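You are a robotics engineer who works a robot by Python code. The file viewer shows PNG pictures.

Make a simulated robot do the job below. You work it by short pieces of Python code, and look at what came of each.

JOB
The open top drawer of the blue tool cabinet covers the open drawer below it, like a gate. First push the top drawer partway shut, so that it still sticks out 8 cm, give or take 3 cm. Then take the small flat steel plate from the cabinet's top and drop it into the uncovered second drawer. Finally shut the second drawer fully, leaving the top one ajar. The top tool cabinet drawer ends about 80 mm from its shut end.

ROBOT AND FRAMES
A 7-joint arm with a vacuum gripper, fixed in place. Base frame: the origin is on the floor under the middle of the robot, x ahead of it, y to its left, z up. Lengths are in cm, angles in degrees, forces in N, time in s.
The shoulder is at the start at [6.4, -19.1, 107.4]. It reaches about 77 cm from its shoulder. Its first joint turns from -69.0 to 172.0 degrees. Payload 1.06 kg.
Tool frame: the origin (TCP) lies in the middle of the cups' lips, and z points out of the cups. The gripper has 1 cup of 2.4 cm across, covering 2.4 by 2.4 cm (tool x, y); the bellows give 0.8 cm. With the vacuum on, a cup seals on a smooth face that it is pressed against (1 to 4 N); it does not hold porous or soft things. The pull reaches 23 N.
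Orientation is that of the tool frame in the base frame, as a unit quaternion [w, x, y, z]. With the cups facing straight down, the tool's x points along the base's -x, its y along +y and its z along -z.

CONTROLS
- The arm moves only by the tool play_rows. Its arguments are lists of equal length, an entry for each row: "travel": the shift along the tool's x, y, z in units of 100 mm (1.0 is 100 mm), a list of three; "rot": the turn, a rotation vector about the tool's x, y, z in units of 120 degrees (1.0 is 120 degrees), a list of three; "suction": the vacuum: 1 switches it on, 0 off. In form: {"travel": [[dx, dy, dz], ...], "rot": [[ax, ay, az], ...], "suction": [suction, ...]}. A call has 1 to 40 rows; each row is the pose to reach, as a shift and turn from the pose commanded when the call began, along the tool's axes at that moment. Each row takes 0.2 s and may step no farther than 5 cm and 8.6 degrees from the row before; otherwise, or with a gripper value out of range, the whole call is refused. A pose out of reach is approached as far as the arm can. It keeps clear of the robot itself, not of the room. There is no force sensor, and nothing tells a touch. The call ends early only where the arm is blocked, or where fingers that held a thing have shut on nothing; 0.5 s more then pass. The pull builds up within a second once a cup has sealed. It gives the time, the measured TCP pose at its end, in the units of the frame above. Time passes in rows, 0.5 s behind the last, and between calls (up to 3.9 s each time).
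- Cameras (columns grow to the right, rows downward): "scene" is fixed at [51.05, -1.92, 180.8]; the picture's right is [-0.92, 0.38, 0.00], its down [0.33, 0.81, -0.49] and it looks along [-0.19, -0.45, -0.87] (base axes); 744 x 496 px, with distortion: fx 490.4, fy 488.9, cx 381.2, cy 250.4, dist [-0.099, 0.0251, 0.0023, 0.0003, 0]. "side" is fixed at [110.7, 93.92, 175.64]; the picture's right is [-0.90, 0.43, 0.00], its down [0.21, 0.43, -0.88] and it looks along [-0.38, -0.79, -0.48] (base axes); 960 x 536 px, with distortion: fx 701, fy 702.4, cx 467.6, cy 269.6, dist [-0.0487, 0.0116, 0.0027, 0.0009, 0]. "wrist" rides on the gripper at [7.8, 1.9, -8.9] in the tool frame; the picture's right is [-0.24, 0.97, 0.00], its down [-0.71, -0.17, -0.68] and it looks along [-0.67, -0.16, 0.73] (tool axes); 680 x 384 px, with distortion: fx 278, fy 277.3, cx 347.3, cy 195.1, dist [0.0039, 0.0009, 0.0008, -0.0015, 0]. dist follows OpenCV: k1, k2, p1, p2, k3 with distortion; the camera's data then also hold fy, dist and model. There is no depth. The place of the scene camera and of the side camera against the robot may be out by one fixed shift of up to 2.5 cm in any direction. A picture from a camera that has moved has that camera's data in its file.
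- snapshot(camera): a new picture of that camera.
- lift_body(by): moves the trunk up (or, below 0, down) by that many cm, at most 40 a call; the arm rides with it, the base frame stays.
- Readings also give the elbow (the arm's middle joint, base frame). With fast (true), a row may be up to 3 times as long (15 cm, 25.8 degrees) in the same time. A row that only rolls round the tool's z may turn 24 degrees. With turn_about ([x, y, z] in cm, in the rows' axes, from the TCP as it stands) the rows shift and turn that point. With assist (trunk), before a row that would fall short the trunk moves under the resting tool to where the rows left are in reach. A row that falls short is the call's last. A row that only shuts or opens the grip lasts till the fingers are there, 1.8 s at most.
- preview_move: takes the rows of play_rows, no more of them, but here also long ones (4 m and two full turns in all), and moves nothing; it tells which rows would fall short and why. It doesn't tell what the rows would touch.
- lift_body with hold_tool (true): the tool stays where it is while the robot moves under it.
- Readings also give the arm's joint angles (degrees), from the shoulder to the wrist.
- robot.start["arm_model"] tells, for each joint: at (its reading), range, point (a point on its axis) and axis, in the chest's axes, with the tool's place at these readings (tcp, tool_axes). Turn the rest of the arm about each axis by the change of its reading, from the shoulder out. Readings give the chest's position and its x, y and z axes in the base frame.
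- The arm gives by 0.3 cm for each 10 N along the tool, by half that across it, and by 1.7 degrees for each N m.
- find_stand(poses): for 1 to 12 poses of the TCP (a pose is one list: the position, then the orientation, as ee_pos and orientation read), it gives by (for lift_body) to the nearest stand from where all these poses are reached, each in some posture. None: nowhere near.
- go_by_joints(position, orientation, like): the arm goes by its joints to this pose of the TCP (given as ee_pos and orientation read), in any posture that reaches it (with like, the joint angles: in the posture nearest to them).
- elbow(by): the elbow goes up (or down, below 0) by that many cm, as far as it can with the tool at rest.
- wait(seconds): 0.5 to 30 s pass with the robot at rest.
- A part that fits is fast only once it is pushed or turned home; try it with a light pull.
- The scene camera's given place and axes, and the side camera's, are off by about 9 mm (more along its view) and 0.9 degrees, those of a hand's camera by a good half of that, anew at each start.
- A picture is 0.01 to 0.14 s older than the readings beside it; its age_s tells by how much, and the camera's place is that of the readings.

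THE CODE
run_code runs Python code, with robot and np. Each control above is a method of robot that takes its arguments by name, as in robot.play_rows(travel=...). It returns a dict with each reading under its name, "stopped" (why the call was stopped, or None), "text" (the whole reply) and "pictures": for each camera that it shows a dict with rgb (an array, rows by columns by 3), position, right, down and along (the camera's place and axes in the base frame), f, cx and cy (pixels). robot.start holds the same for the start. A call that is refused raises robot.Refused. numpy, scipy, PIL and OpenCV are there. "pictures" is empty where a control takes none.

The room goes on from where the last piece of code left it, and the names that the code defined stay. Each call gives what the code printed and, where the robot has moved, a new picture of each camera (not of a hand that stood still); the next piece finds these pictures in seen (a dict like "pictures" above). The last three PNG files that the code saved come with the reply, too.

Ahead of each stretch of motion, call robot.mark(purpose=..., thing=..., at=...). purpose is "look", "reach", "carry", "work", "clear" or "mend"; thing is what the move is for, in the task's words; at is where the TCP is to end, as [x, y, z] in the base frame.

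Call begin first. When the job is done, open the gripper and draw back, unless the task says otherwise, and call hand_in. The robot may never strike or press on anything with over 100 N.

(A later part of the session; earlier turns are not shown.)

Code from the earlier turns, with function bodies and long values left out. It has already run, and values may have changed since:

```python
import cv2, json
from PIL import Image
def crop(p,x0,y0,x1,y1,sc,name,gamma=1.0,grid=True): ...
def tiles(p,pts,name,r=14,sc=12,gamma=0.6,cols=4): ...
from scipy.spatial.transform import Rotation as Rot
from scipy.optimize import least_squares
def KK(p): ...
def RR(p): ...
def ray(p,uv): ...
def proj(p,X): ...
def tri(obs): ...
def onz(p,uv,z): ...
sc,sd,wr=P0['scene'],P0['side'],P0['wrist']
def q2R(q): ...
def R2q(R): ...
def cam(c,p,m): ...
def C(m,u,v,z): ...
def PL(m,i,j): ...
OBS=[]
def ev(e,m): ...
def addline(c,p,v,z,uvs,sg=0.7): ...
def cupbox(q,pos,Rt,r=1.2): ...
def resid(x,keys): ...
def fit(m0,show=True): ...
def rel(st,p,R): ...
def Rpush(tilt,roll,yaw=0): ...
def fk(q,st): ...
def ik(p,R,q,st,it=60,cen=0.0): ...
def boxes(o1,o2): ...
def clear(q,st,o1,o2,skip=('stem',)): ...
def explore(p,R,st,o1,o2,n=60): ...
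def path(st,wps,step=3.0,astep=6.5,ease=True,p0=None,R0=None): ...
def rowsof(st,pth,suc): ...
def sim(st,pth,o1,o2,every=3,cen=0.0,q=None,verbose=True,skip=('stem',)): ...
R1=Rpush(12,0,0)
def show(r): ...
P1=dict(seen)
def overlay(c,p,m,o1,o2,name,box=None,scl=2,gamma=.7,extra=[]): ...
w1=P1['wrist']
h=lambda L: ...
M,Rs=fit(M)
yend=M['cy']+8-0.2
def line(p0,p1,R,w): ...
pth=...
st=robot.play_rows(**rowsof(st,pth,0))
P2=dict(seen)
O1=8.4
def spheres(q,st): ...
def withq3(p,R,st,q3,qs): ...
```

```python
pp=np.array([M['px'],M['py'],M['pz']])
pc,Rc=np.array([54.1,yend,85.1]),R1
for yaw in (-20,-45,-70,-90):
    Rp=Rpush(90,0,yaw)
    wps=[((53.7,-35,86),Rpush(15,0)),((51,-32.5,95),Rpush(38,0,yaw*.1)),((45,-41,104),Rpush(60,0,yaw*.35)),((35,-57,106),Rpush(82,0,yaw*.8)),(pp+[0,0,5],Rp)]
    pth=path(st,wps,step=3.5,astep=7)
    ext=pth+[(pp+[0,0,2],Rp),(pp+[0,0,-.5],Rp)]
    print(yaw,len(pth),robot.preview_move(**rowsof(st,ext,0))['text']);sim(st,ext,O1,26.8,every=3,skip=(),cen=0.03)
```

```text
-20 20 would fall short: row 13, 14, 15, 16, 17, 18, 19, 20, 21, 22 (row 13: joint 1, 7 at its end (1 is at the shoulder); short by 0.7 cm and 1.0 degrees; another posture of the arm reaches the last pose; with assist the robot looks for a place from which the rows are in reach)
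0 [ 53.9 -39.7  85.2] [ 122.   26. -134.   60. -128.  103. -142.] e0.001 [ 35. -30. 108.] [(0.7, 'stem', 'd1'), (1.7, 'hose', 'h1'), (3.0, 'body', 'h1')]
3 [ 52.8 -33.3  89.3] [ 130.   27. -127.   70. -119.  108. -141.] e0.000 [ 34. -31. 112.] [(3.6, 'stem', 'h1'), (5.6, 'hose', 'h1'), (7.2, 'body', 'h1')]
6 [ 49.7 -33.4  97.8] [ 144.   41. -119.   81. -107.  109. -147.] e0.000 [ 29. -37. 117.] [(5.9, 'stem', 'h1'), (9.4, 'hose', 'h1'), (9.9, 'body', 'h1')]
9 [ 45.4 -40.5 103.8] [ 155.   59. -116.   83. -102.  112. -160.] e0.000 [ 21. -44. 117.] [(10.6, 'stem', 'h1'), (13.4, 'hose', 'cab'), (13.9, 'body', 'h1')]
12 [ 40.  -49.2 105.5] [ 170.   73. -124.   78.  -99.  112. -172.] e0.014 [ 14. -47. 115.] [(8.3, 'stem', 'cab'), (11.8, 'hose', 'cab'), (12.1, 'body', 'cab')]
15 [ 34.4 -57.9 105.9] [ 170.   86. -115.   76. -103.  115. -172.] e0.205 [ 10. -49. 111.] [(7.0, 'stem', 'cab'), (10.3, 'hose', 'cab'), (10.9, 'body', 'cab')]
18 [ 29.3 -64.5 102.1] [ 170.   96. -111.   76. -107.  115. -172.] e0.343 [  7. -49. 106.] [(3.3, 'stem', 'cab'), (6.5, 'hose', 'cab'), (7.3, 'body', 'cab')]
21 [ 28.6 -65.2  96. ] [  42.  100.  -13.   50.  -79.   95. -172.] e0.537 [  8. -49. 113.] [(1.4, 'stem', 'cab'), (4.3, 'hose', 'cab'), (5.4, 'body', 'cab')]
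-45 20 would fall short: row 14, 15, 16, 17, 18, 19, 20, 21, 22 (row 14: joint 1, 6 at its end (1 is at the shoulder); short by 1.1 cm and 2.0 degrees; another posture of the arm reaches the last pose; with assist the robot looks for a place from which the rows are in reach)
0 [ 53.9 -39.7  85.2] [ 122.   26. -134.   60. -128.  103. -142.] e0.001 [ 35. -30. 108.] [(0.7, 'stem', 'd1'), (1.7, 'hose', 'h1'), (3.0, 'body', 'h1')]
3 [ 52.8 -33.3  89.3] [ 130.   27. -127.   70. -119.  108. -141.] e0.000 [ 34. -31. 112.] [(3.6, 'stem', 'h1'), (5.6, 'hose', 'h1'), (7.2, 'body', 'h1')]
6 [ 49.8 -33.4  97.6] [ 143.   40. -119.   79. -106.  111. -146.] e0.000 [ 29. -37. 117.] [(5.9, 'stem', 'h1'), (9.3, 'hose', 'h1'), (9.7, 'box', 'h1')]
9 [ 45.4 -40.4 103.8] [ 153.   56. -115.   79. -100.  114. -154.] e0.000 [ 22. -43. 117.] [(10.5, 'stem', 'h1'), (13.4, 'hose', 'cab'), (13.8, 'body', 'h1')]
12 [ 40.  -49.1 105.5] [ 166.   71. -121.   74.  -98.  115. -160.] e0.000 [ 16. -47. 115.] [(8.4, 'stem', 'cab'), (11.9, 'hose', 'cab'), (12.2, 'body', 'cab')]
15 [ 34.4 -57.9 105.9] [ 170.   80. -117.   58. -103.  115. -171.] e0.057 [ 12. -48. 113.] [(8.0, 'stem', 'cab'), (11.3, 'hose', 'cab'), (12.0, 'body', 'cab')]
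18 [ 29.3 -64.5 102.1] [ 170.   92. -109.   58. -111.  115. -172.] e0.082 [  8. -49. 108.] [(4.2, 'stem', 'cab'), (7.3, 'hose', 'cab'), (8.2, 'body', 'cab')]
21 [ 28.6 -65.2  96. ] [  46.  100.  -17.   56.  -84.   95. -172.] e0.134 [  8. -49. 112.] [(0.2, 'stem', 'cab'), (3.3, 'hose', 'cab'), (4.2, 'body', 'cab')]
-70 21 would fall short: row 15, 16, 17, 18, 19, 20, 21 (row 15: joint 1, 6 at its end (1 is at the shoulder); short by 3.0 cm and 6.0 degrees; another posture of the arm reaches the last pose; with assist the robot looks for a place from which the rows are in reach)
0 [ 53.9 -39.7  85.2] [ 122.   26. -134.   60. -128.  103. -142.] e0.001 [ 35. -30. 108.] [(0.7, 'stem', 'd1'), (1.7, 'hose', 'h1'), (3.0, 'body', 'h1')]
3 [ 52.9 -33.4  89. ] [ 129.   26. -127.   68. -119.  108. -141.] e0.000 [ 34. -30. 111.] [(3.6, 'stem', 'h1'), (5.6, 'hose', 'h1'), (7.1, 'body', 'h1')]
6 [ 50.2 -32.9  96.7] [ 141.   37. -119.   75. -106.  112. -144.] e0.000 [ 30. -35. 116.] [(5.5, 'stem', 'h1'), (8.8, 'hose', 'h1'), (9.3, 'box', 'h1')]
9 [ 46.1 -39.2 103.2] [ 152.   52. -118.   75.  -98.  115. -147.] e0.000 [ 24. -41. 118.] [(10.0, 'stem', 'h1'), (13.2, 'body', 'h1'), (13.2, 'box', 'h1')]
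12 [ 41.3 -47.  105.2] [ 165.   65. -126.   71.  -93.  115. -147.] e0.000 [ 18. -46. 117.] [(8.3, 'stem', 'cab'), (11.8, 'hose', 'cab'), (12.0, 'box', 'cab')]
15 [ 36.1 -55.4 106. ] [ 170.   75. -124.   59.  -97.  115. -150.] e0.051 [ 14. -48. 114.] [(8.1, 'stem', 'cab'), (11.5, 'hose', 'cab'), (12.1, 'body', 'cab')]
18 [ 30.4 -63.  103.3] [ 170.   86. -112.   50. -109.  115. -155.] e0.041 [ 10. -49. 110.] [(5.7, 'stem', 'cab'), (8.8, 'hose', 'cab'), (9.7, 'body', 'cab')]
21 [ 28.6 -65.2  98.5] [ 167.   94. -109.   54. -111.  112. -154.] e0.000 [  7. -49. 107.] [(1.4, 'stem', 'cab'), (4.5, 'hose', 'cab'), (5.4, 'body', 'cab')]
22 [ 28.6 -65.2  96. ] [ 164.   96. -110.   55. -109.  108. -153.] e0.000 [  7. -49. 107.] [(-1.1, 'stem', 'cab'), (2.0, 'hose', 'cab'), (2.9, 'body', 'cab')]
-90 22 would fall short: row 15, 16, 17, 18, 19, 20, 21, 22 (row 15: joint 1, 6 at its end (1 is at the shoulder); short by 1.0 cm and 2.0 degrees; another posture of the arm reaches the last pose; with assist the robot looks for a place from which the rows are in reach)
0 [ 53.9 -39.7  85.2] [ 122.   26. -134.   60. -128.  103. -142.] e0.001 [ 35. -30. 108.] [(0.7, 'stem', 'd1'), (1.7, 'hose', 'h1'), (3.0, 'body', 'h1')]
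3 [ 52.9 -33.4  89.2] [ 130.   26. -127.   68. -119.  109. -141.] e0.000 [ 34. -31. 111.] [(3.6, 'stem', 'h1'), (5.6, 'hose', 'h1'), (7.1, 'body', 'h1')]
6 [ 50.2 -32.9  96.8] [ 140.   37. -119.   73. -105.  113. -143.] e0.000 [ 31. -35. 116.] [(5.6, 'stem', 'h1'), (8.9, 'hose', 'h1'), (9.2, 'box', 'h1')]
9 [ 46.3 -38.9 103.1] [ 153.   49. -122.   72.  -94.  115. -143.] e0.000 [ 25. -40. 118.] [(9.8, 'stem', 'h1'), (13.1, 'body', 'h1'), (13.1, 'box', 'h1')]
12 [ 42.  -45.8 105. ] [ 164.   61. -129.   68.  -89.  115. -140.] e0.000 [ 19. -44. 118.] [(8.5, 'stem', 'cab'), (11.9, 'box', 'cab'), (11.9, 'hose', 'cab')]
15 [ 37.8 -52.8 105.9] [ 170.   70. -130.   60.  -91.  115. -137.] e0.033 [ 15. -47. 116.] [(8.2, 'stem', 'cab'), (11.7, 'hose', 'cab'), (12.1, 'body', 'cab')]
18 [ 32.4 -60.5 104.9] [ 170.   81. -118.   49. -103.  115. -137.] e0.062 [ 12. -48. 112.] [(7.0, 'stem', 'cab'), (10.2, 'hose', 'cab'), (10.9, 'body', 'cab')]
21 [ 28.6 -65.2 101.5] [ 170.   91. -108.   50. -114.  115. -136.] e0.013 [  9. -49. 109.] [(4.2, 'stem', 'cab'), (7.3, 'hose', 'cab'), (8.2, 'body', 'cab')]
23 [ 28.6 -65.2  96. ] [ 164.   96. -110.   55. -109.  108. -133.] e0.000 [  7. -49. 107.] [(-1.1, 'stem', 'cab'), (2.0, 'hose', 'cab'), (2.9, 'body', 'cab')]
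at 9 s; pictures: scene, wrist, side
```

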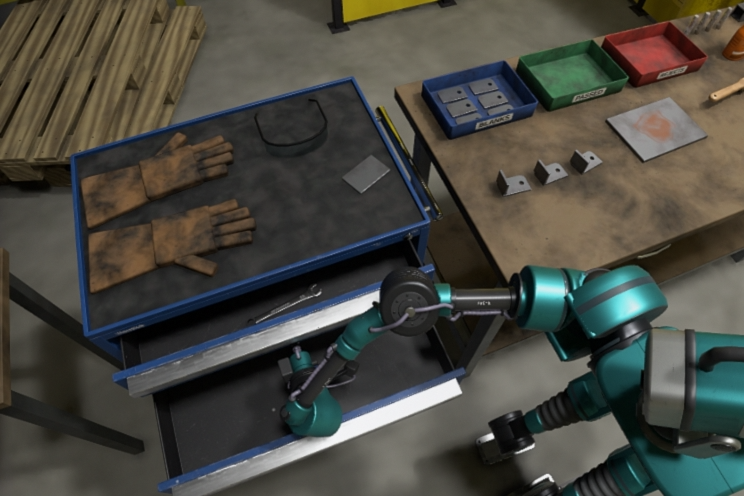

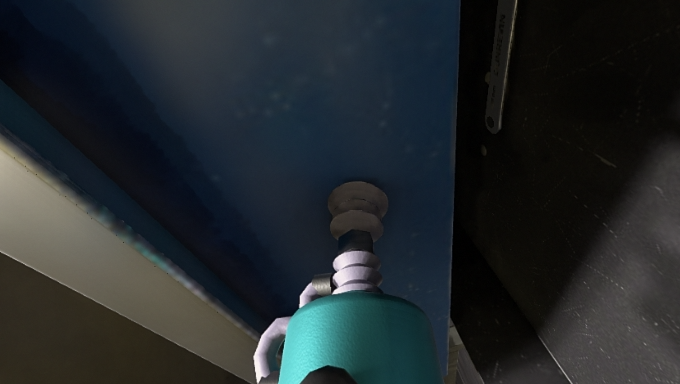

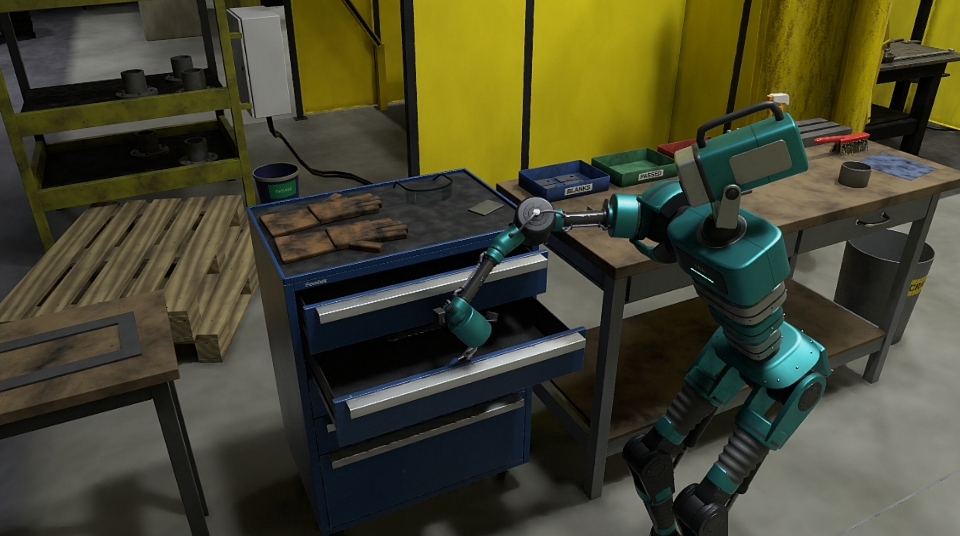

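```python
cmd=dict(st);cmd['ee_pos']=pc;cmd['orientation']=R2q(R1)
pth=path(cmd,[((53.6,-37.5,85.2),R1),((51,-33,87.5),Rpush(24,0,-3))],step=3.0,astep=6)
print(len(pth),robot.preview_move(**rowsof(cmd,pth,0))['text']);sim(st,pth,O1,26.8,every=1,skip=())
robot.mark(purpose='clear',thing='top drawer of the blue tool cabinet',at=[51,-33,87.5])
st=robot.play_rows(**rowsof(cmd,pth,0));show(st)
robot.mark(purpose='reach',thing='small flat steel plate',at=[51,-33,94.5])
st=robot.lift_body(by=7);show(st)
```

```text
6 every row is in reach
0 [ 54.  -40.3  85.1] [ 122.   26. -134.   59. -128.  102. -142.] e0.000 [ 34. -30. 107.] [(0.1, 'stem', 'd1'), (1.6, 'hose', 'h1'), (2.6, 'box', 'h1')]
1 [ 53.8 -38.5  85.2] [ 122.   24. -134.   60. -128.  104. -141.] e0.000 [ 35. -30. 108.] [(1.9, 'stem', 'd1'), (2.3, 'hose', 'h1'), (3.4, 'wr', 'h2')]
2 [ 53.1 -35.9  85.5] [ 123.   24. -132.   63. -125.  107. -139.] e0.000 [ 35. -29. 108.] [(3.5, 'cam', 'd2'), (3.8, 'stem', 'h1'), (4.0, 'hose', 'h1')]
3 [ 52.  -34.1  86.5] [ 126.   25. -129.   68. -122.  109. -138.] e0.000 [ 35. -30. 109.] [(4.0, 'stem', 'h1'), (5.2, 'cam', 'd2'), (5.2, 'hose', 'h1')]
4 [ 51.3 -33.3  87.2] [ 128.   27. -128.   71. -119.  109. -137.] e0.000 [ 34. -31. 110.] [(4.3, 'stem', 'h1'), (5.7, 'hose', 'h1'), (6.4, 'cam', 'd2')]
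5 [ 51.  -33.   87.5] [ 128.   28. -127.   72. -118.  110. -137.] e0.001 [ 34. -31. 111.] [(4.4, 'stem', 'h1'), (6.0, 'hose', 'h1'), (7.1, 'cam', 'd2')]
None time_s: 10.3
ee_pos: [50.8, -32.89, 87.53]
orientation: [-0.015, 0.021, 0.838, -0.545]
joint angles: [128.6, 27.8, -127.3, 72.9, -117.7, 109.8, -136.3]
elbow: [33.96, -31.09, 110.8]
joints allow a turn about the tool's z of: [310.0, -30.0]
trunk travel left (down, up): [-36.9, 12.4]
chest position: [4.59, -0.04, 108.39]
chest axes: [[0.8818, 0.0, -0.4715], [0.0, 1.0, -0.0001], [0.4715, 0.0001, 0.8818]]
None time_s: 11.7
ee_pos: [50.89, -32.83, 94.26]
orientation: [-0.015, 0.02, 0.838, -0.544]
joint angles: [118.9, 22.9, -131.3, 64.0, -114.8, 104.8, -139.5]
elbow: [32.83, -28.78, 117.83]
trunk travel left (down, up): [-43.9, 5.4]
chest position: [2.26, 0.08, 115.66]
chest axes: [[0.9432, 0.0001, -0.3321], [0.0, 1.0, 0.0002], [0.3321, -0.0002, 0.9432]]
at 12 s; pictures: scene, wrist, side
```

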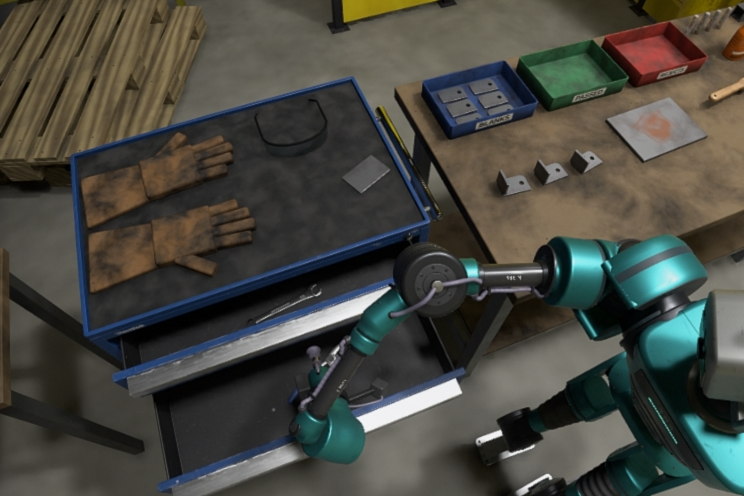

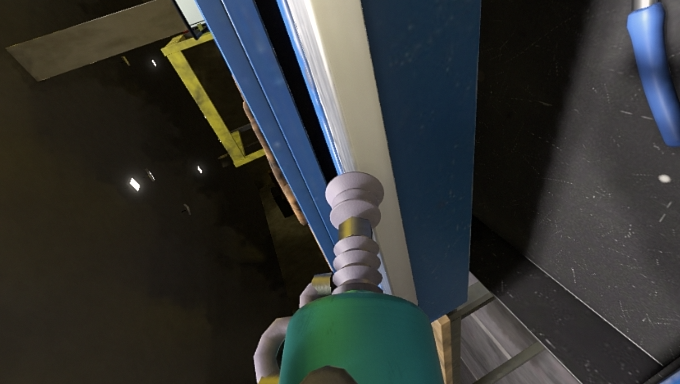

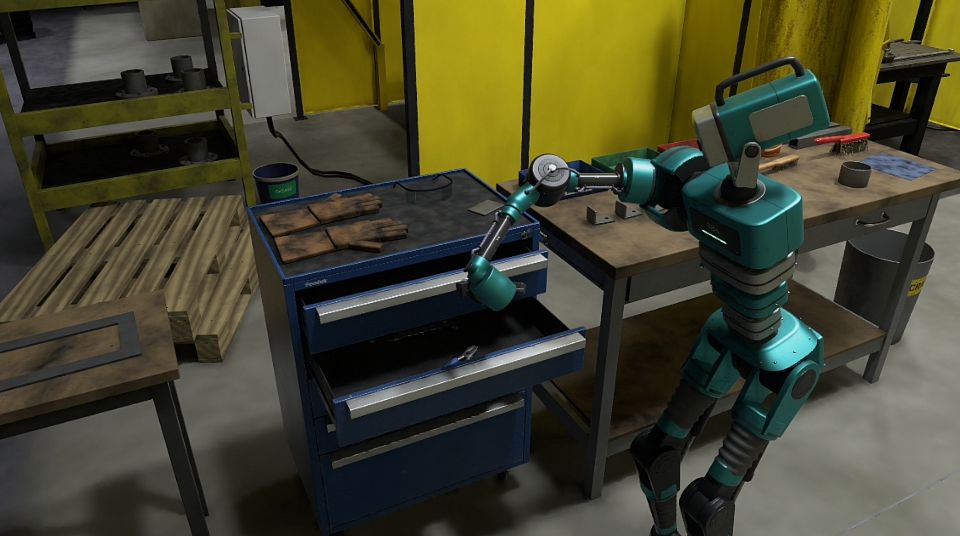

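```python
P3=dict(seen);st3=st
for yaw in (-65,-80):
    Rp=Rpush(90,0,yaw)
    wps=[((47,-39,99.5),Rpush(40,0,yaw*.25)),((40,-49,102.5),Rpush(62,0,yaw*.55)),((33,-59,102.7),Rpush(81,0,yaw*.85)),(pp+[0,0,4],Rp)]
    pth=path(st,wps,step=3.5,astep=7)
    ext=pth+[(pp+[0,0,2],Rp),(pp+[0,0,-.5],Rp)]
    print(yaw,len(pth),robot.preview_move(**rowsof(st,ext,0))['text']);sim(st,ext,O1,26.8,every=2,skip=(),cen=0.03)
```

```text
-65 16 every row is in reach
0 [ 50.5 -33.4  94.9] [ 120.   25. -131.   65. -114.  105. -140.] e0.000 [ 32. -30. 118.] [(4.1, 'stem', 'h1'), (7.5, 'hose', 'h1'), (8.0, 'body', 'h1')]
2 [ 48.5 -36.7  98. ] [ 126.   34. -128.   69. -109.  106. -141.] e0.000 [ 30. -34. 121.] [(4.6, 'stem', 'h1'), (7.7, 'box', 'h1'), (7.9, 'body', 'h1')]
4 [ 45.7 -40.9 100.4] [ 132.   46. -126.   72. -104.  106. -142.] e0.000 [ 26. -39. 122.] [(7.0, 'stem', 'h1'), (9.5, 'body', 'h1'), (9.6, 'box', 'h1')]
6 [ 42.5 -45.4 101.9] [ 136.   58. -125.   73. -101.  106. -144.] e0.000 [ 21. -43. 122.] [(6.0, 'stem', 'cab'), (9.2, 'box', 'cab'), (9.3, 'hose', 'cab')]
8 [ 39.2 -50.2 102.5] [ 140.   69. -123.   71. -100.  106. -146.] e0.000 [ 16. -46. 120.] [(5.4, 'stem', 'cab'), (8.9, 'body', 'cab'), (9.0, 'box', 'cab')]
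10 [ 35.9 -54.9 102.7] [ 144.   79. -120.   68.  -99.  105. -148.] e0.000 [ 12. -48. 119.] [(5.5, 'stem', 'cab'), (9.1, 'hose', 'cab'), (9.3, 'body', 'cab')]
12 [ 32.3 -60.1 102.6] [ 146.   87. -116.   61. -100.  104. -151.] e0.000 [  8. -49. 117.] [(5.5, 'stem', 'cab'), (8.8, 'hose', 'cab'), (9.5, 'body', 'cab')]
14 [ 29.2 -64.4 100.9] [ 146.   92. -113.   53. -100.  100. -155.] e0.000 [  6. -49. 115.] [(3.8, 'stem', 'cab'), (7.0, 'hose', 'cab'), (7.8, 'body', 'cab')]
16 [ 28.6 -65.2  98.5] [ 142.   93. -115.   52.  -96.   95. -156.] e0.000 [  6. -49. 115.] [(1.4, 'stem', 'cab'), (4.5, 'hose', 'cab'), (5.4, 'body', 'cab')]
17 [ 28.6 -65.2  96. ] [ 139.   93. -118.   52.  -92.   90. -156.] e0.000 [  6. -49. 114.] [(-1.1, 'stem', 'cab'), (2.0, 'hose', 'cab'), (2.9, 'body', 'cab')]
-80 17 every row is in reach
0 [ 50.6 -33.4  94.9] [ 120.   25. -131.   65. -114.  105. -139.] e0.001 [ 32. -30. 118.] [(4.1, 'stem', 'h1'), (7.5, 'hose', 'h1'), (8.0, 'box', 'h1')]
2 [ 48.7 -36.3  97.7] [ 125.   33. -128.   67. -108.  107. -140.] e0.000 [ 30. -34. 120.] [(4.4, 'stem', 'h1'), (7.5, 'box', 'h1'), (7.8, 'body', 'h1')]
4 [ 46.2 -40.2 100. ] [ 129.   43. -126.   68. -103.  107. -140.] e0.000 [ 27. -38. 122.] [(6.6, 'stem', 'h1'), (9.1, 'body', 'h1'), (9.1, 'box', 'h1')]
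6 [ 43.3 -44.3 101.6] [ 134.   54. -124.   69. -100.  108. -140.] e0.000 [ 23. -42. 122.] [(6.4, 'stem', 'cab'), (9.3, 'box', 'cab'), (9.5, 'hose', 'cab')]
8 [ 40.3 -48.6 102.5] [ 137.   64. -122.   68.  -98.  108. -140.] e0.000 [ 18. -45. 121.] [(5.3, 'stem', 'cab'), (8.8, 'box', 'cab'), (8.9, 'body', 'cab')]
10 [ 37.2 -53.  102.6] [ 140.   73. -120.   65.  -97.  107. -139.] e0.000 [ 14. -47. 119.] [(5.5, 'stem', 'cab'), (9.1, 'hose', 'cab'), (9.2, 'body', 'cab')]
12 [ 34.1 -57.4 102.7] [ 143.   82. -117.   62.  -98.  106. -139.] e0.000 [ 11. -49. 118.] [(5.6, 'stem', 'cab'), (9.0, 'hose', 'cab'), (9.5, 'body', 'cab')]
14 [ 30.5 -62.6 101.7] [ 144.   89. -113.   55.  -99.  102. -140.] e0.000 [  7. -49. 116.] [(4.6, 'stem', 'cab'), (7.8, 'hose', 'cab'), (8.6, 'body', 'cab')]
16 [ 28.6 -65.2 100.5] [ 143.   92. -111.   51.  -99.   99. -141.] e0.000 [  6. -49. 115.] [(3.4, 'stem', 'cab'), (6.5, 'hose', 'cab'), (7.4, 'body', 'cab')]
18 [ 28.6 -65.2  96. ] [ 137.   93. -116.   52.  -92.   90. -141.] e0.000 [  6. -49. 114.] [(-1.1, 'stem', 'cab'), (2.0, 'hose', 'cab'), (2.9, 'body', 'cab')]
at 12 s; pictures: scene, wrist, side
```

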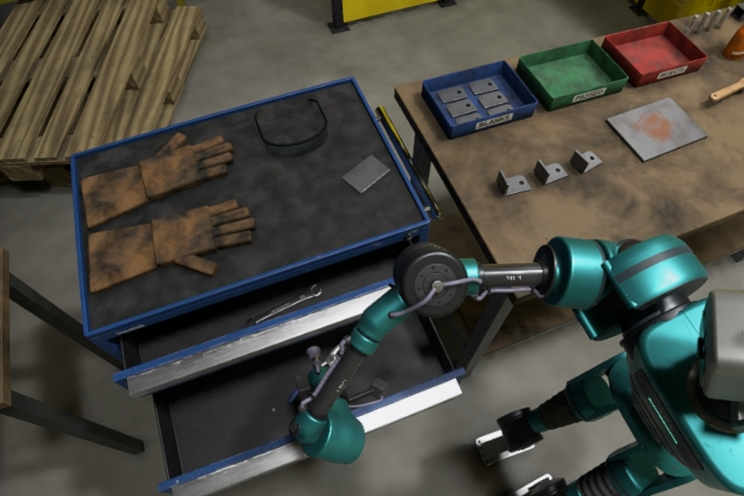

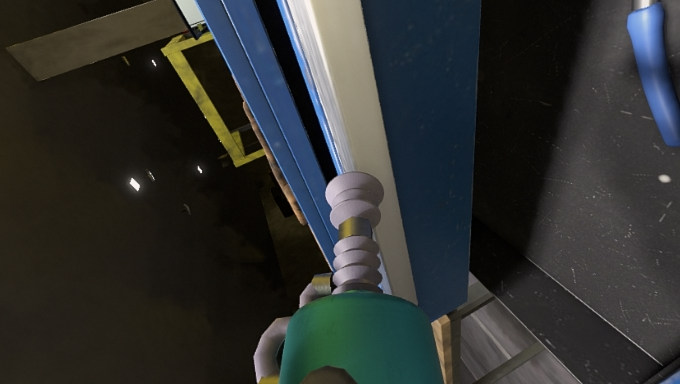

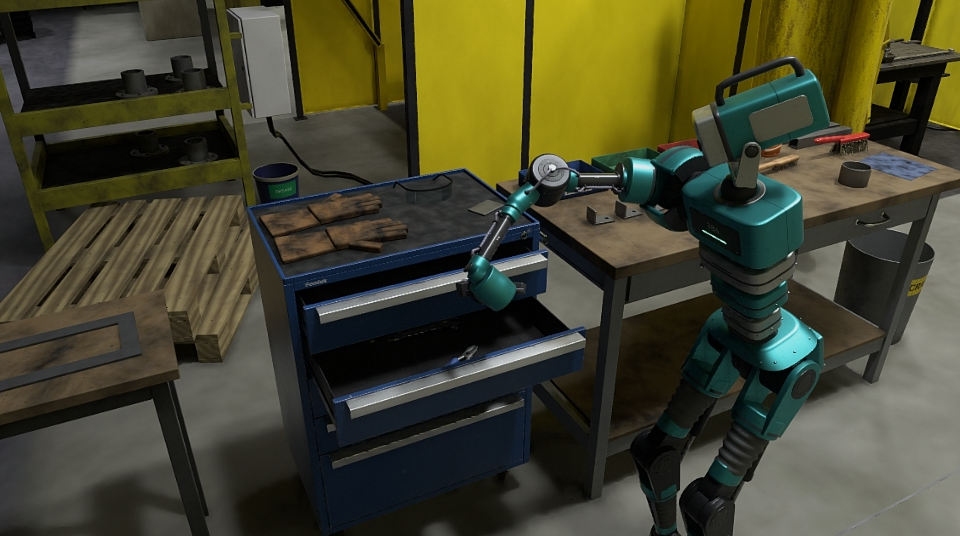

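```python
yaw=-72;Rp=Rpush(90,0,yaw)
wps=[((47,-39,99.5),Rpush(40,0,yaw*.25)),((40,-49,102.5),Rpush(62,0,yaw*.55)),((33,-59,102.7),Rpush(81,0,yaw*.85)),(pp+[0,0,4],Rp)]
pth=path(st,wps,step=3.5,astep=7)
def play(base,pth,suc):
    global st,cmd
    st=robot.play_rows(**rowsof(base,pth,suc));show(st)
    cmd=dict(st);cmd['ee_pos']=np.array(pth[-1][0]);cmd['orientation']=R2q(pth[-1][1])
robot.mark(purpose='reach',thing='small flat steel plate',at=[float(a) for a in pp+[0,0,4]])
play(st,pth,0)
```

```text
None time_s: 15.2
ee_pos: [28.52, -65.45, 100.69]
orientation: [0.002, 0.589, 0.808, -0.002]
joint angles: [144.9, 92.4, -112.4, 51.5, -99.4, 99.0, -149.3]
elbow: [6.19, -49.41, 114.87]
joints allow a turn about the tool's z of: [320.0, -20.0]
trunk travel left (down, up): [-43.9, 5.4]
chest position: [2.28, 0.1, 115.66]
chest axes: [[0.9432, 0.0, -0.3323], [0.0, 1.0, 0.0], [0.3323, 0.0, 0.9432]]
at 15 s; pictures: scene, wrist, side
```

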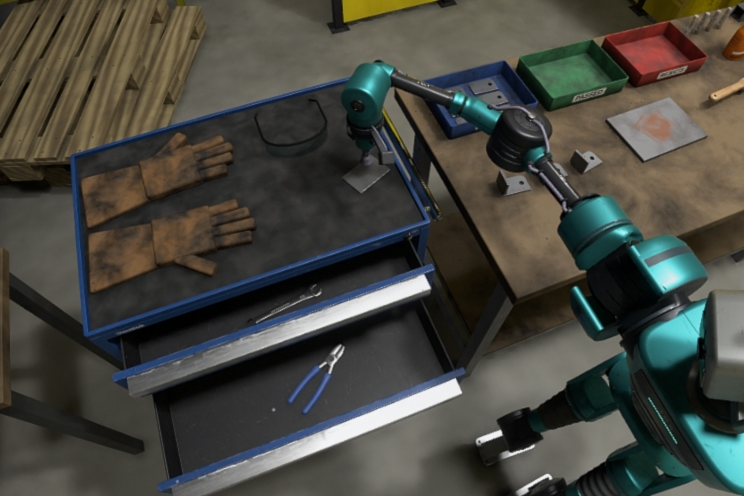

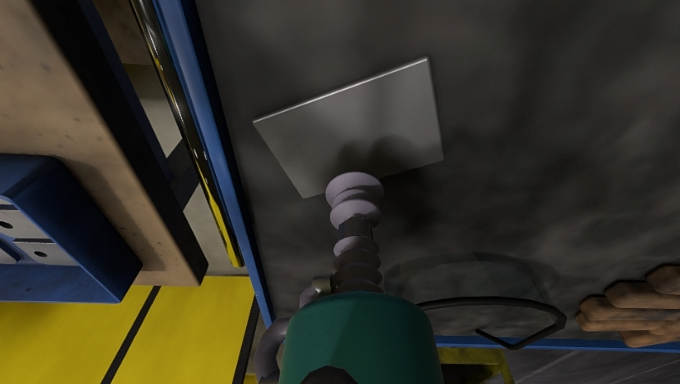

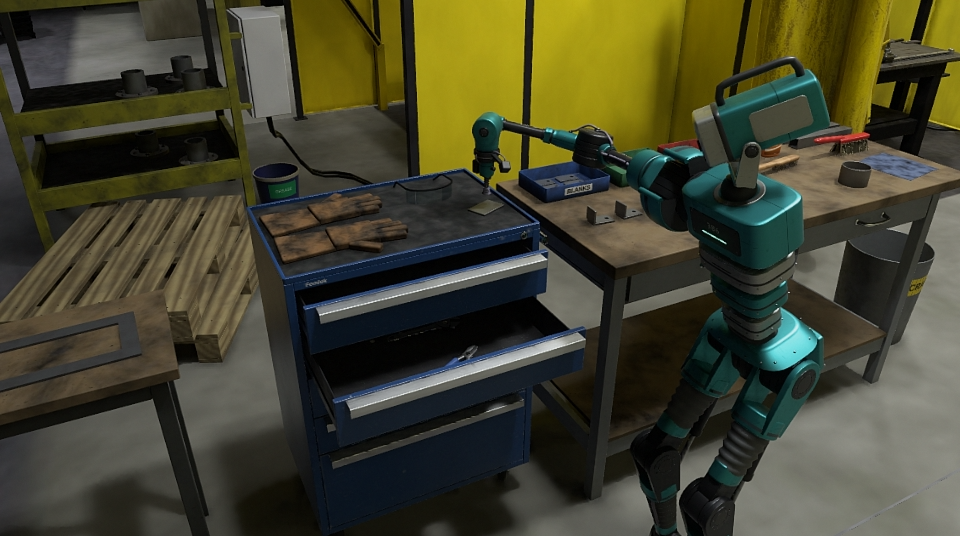

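```python
P4=dict(seen);st4=st;w4=P4['wrist']
cs=[(303,198),(252.3,121),(428,56.7),(443.5,160)]
tiles(w4,cs,'a.png')
for e,uv in zip(['PL(-1,-1)','PL(-1,1)','PL(1,1)','PL(1,-1)'],cs): OBS.append(('wrist',w4,e,uv,1.2))
M,Rs=fit(M)
overlay('wrist',w4,M,O1,M['o2'],'b.png')
SC,SD=cam('scene',P4['scene'],M),cam('side',P4['side'],M)
print(tri([(SC,(341,346)),(SD,(475,347))]))
for uv in [(344,346),(289,402),(305,412),(412,312),(441,372)]: print(uv,onz(SC,uv,69.3))
overlay('scene',P4['scene'],M,O1,M['o2'],'c.png',(250,220,490,440),5,gamma=.5)
```

```text
rms 0.5430716477638204 max 1.9956615103098612
cx=55.09±0.10, cy=-49.01±0.15, yaw=0.04±0.13, W=33.91±0.11, D=45.85±0.19, H=96.93±0.13, w=31.51±0.09, t=1.52±0.06, z1=92.93±0.08, z1b=80.74±0.07, z2=80.23±0.08, z2b=68.02±0.16, o1=24.91±0.15, o2=26.85±0.17, wh=29.13±0.09, hd=3.39±0.06, ht=0.22±0.07, hl=2.40±0.07, v0=-0.29±0.30, z5=42.23±0.28, z5b=14.68±0.40, px=28.80±0.05, py=-65.35±0.10, pz=96.59±0.13, pa=0.43±0.01, pl=4.41±0.05, pw=2.89±0.04, kx=55.48±0.12, ky=-43.79±0.17, kz=81.96±0.20, sx=-0.16±0.47, scenepx=0.01±0.40, scenerx=0.42±0.19, sidepx=-0.01±0.40, siderx=0.12±0.12, wristpx=-0.17±0.04, wristrx=-0.21±0.12, sy=-0.70±0.52, scenepy=-0.28±0.43, scenery=-0.00±0.19, sidepy=0.16±0.42, sidery=-0.12±0.12, wristpy=-0.28±0.04, wristry=-0.08±0.14, sz=-1.28±0.59, scenepz=1.21±0.61, scenerz=-1.20±0.13, sidepz=-0.72±0.65, siderz=0.42±0.09, wristpz=0.12±0.11, wristrz=-0.15±0.13
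(array([ 44.78, -40.16,  70.15]), [array([0.23, 0.05]), array([-0.21, -0.03])])
(344, 346) [ 44.13 -40.22  69.3 ]
(289, 402) [ 59.73 -32.42  69.3 ]
(305, 412) [ 57.08 -29.09  69.3 ]
(412, 312) [ 26.12 -42.35  69.3 ]
(441, 372) [ 25.76 -26.47  69.3 ]
at 15 s; pictures: a.png, b.png, c.png
```

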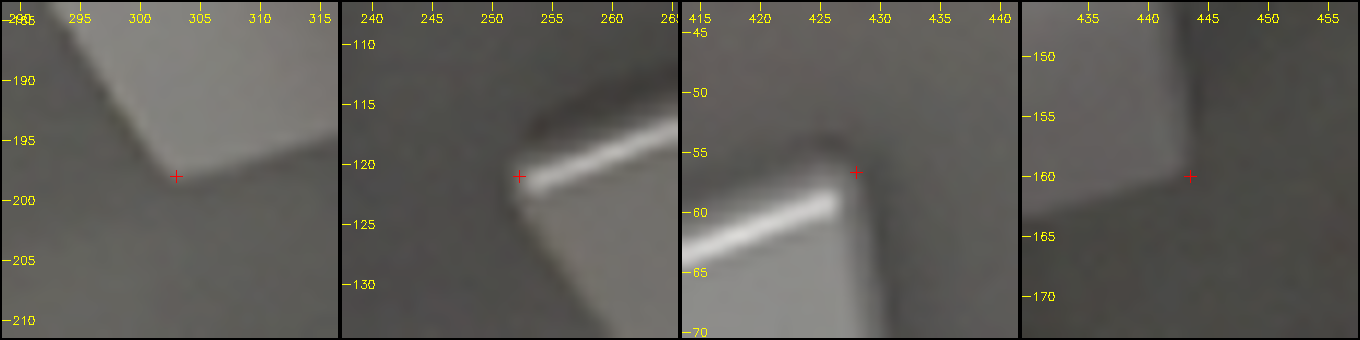

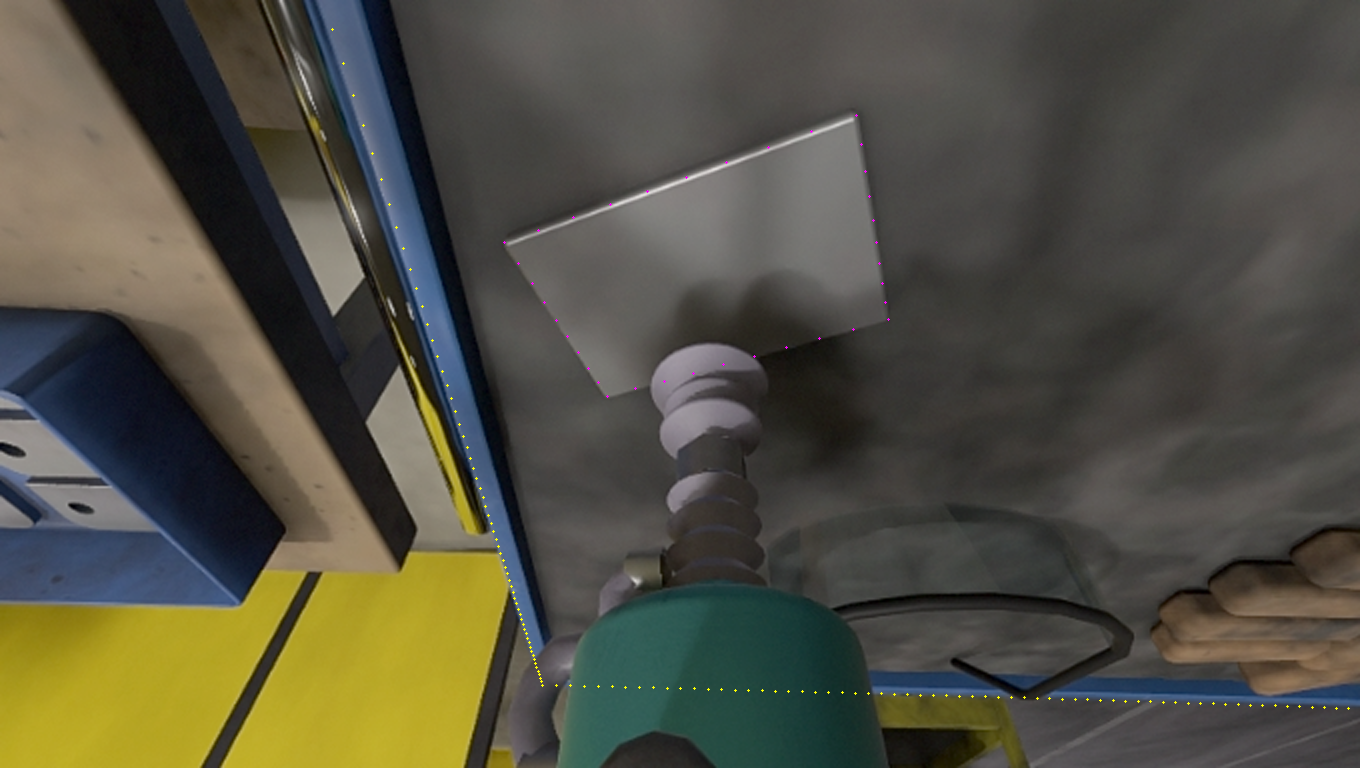

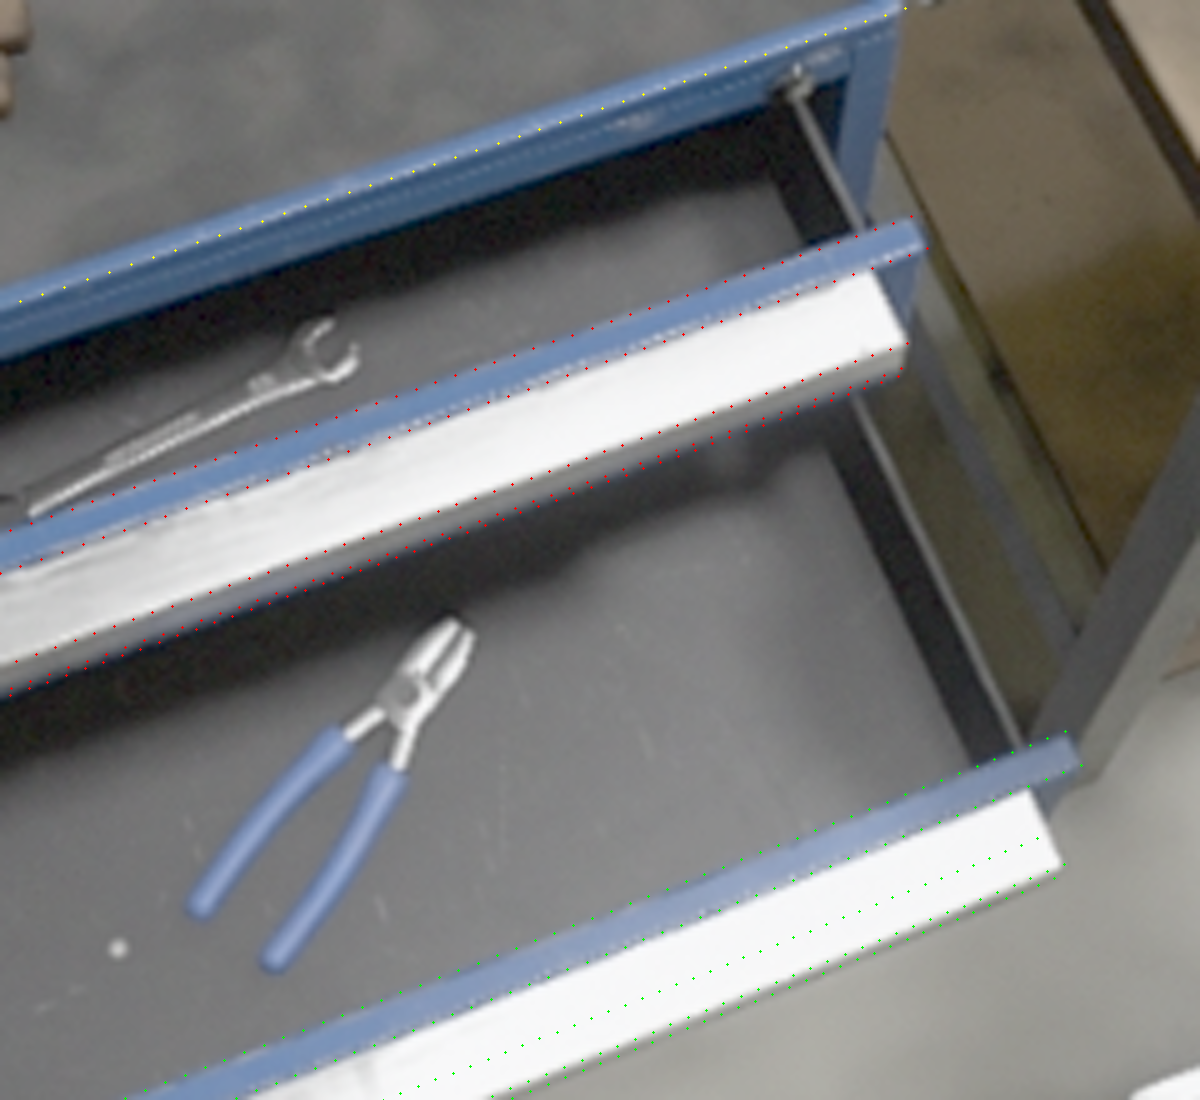

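```python
pp=np.array([M['px'],M['py'],M['pz']])
base=dict(st);base['orientation']=cmd['orientation']
tgt=pp+[0,0,-0.65]
pth=line(st['ee_pos'],tgt,Rp,[.8,1.3,1.1,.7,.45,.3,.15,0,0])
robot.mark(purpose='reach',thing='small flat steel plate',at=[float(a) for a in tgt])
play(base,pth,[0,0,0,1,1,1,1,1,1])
```

```text
None time_s: 17.1
ee_pos: [28.93, -65.15, 96.49]
orientation: [0.003, 0.589, 0.808, -0.001]
joint angles: [138.8, 92.7, -117.2, 51.7, -92.4, 90.6, -148.6]
elbow: [5.7, -49.47, 114.6]
joints allow a turn about the tool's z of: [320.0, -20.0]
trunk travel left (down, up): [-43.9, 5.4]
chest position: [2.12, 0.11, 115.75]
chest axes: [[0.9434, -0.0002, -0.3316], [0.0, 1.0, -0.0006], [0.3316, 0.0005, 0.9434]]
at 17 s; pictures: scene, wrist, side
```

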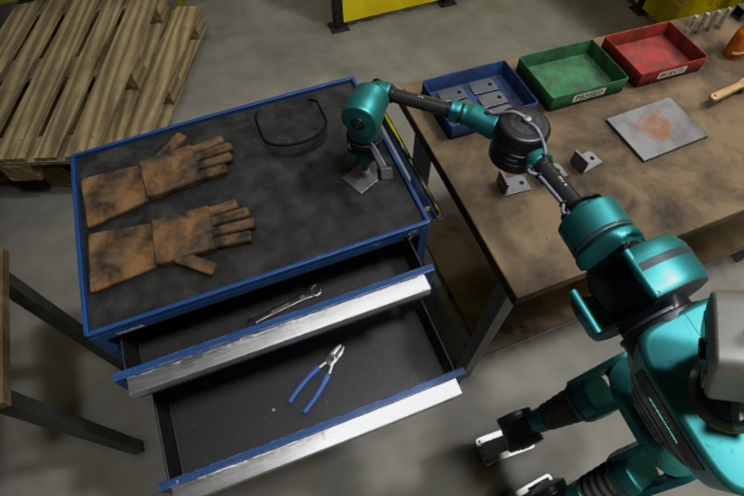

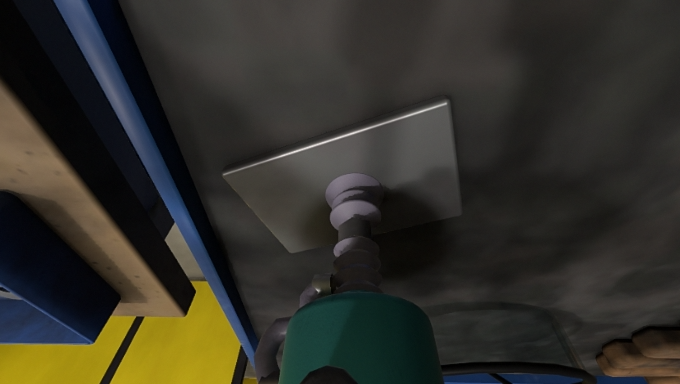

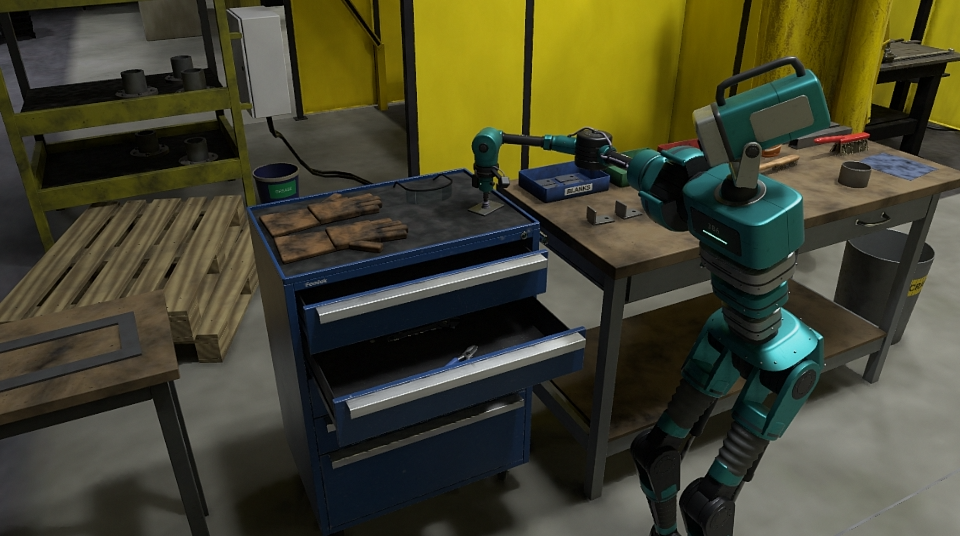

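```python
P5=dict(seen)
ims=[cv2.resize((255*(p['wrist']['rgb'][160:260,310:400]/255.)**.6).astype(np.uint8),None,fx=5,fy=5,interpolation=cv2.INTER_CUBIC) for p in (P4,P5,P2)]
Image.fromarray(np.hstack(ims)).save('a.png')
overlay('wrist',P5['wrist'],M,O1,M['o2'],'b.png',(200,80,480,280),4)
Rg=q2R(st['orientation']);PLT=[Rg.T@(PL(M,i,j)-st['ee_pos']) for i in (-1,0,1) for j in (-1,0,1)]
_sph=spheres;HOLD=True
def spheres(q,st):
    S=_sph(q,st)
    if HOLD:
        t,T,_,_=fk(q,st);S+=[('plate',t+T@a,.3) for a in PLT]
    return S
def carry(xd,tilt,yawd):
    Rd=Rot.from_euler('x',-(90-tilt),degrees=True).as_matrix()@Rpush(90,0,yawd)
    wps=[((29.5,-64,101),Rpush(89,0,-71)),((33,-55,103.5),Rpush(83,0,-60)),((37,-40,103),Rpush(76,0,-32)),((xd-.3,-28.5,96),Rpush(tilt+1,0,yawd-6)),((xd,-27.8,89),Rd),((xd,-31.5,80),Rd),((xd,-33.5,71.8),Rd)]
    return wps
pth=path(st,carry(39.5,70,0),step=3,astep=6)
print(len(pth),robot.preview_move(**rowsof(st,pth,1))['text']);q=sim(st,pth,O1,26.85,every=2,skip=(),cen=0.04)
```

```text
26 every row is in reach
0 [ 29.  -65.1  97.5] [ 138.   92. -115.   52.  -94.   92. -148.] e0.000 [  6. -49. 115.] [(0.3, 'plate', 'cab'), (0.3, 'stem', 'cab'), (3.4, 'hose', 'cab')]
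2 [ 29.9 -63.2 101.6] [ 140.   91. -108.   55.  -99.  101. -146.] e0.000 [  6. -49. 115.] [(4.3, 'plate', 'cab'), (4.5, 'stem', 'cab'), (7.7, 'hose', 'cab')]
4 [ 31.9 -58.  103.2] [ 139.   89. -106.   66.  -99.  106. -141.] e0.000 [  7. -49. 116.] [(5.7, 'plate', 'cab'), (6.1, 'stem', 'cab'), (9.4, 'hose', 'cab')]
6 [ 33.8 -52.5 103.5] [ 136.   86. -105.   76.  -97.  108. -136.] e0.000 [  8. -49. 117.] [(5.7, 'plate', 'cab'), (6.3, 'stem', 'cab'), (9.7, 'hose', 'cab')]
8 [ 35.3 -46.9 103.4] [ 133.   82. -104.   85.  -95.  108. -134.] e0.000 [ 10. -49. 117.] [(6.2, 'plate', 'cab'), (6.5, 'stem', 'cab'), (9.7, 'hose', 'cab')]
10 [ 36.7 -41.3 103.1] [ 131.   77. -104.   92.  -94.  107. -132.] e0.000 [ 13. -48. 118.] [(7.3, 'plate', 'cab'), (9.5, 'stem', 'cab'), (11.5, 'hose', 'cab')]
12 [ 37.8 -35.7 101.9] [ 128.   70. -103.   98.  -94.  105. -131.] e0.000 [ 16. -46. 119.] [(8.7, 'plate', 'h1'), (8.9, 'stem', 'h1'), (12.3, 'hose', 'h1')]
14 [ 38.7 -30.7  99. ] [ 124.   63. -104.  102.  -95.  101. -130.] e0.000 [ 20. -45. 118.] [(7.4, 'plate', 'h1'), (8.6, 'stem', 'h1'), (10.9, 'hose', 'h1')]
16 [ 39.3 -28.2  94.1] [ 118.   58. -106.  103. -100.   95. -132.] e0.000 [ 22. -43. 117.] [(5.1, 'plate', 'h1'), (8.4, 'stem', 'h1'), (9.2, 'hose', 'h1')]
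18 [ 39.5 -27.9  88.3] [ 112.   56. -109.  101. -106.   88. -132.] e0.000 [ 23. -42. 115.] [(4.5, 'plate', 'h1'), (8.0, 'hose', 'h1'), (8.5, 'stem', 'd2')]
20 [ 39.5 -30.2  82.9] [ 106.   56. -111.   97. -110.   80. -134.] e0.000 [ 23. -43. 113.] [(2.1, 'plate', 'd2'), (5.9, 'stem', 'd2'), (6.2, 'hose', 'h1')]
22 [ 39.5 -32.2  77.5] [  99.   55. -112.   89. -113.   73. -136.] e0.000 [ 23. -42. 111.] [(3.8, 'plate', 'd1'), (4.4, 'cam', 'd2'), (4.8, 'fore', 'h1')]
24 [ 39.5 -33.3  72.8] [  93.   52. -113.   82. -114.   66. -137.] e0.000 [ 24. -41. 108.] [(1.4, 'fore', 'h1'), (1.9, 'cam', 'd2'), (2.9, 'wr', 'd2')]
25 [ 39.5 -33.5  71.8] [  92.   51. -113.   80. -115.   65. -137.] e0.001 [ 24. -41. 108.] [(0.8, 'fore', 'h1'), (1.9, 'cam', 'd2'), (2.5, 'wr', 'd2')]
at 17 s; pictures: scene, wrist, side, a.png, b.png
```

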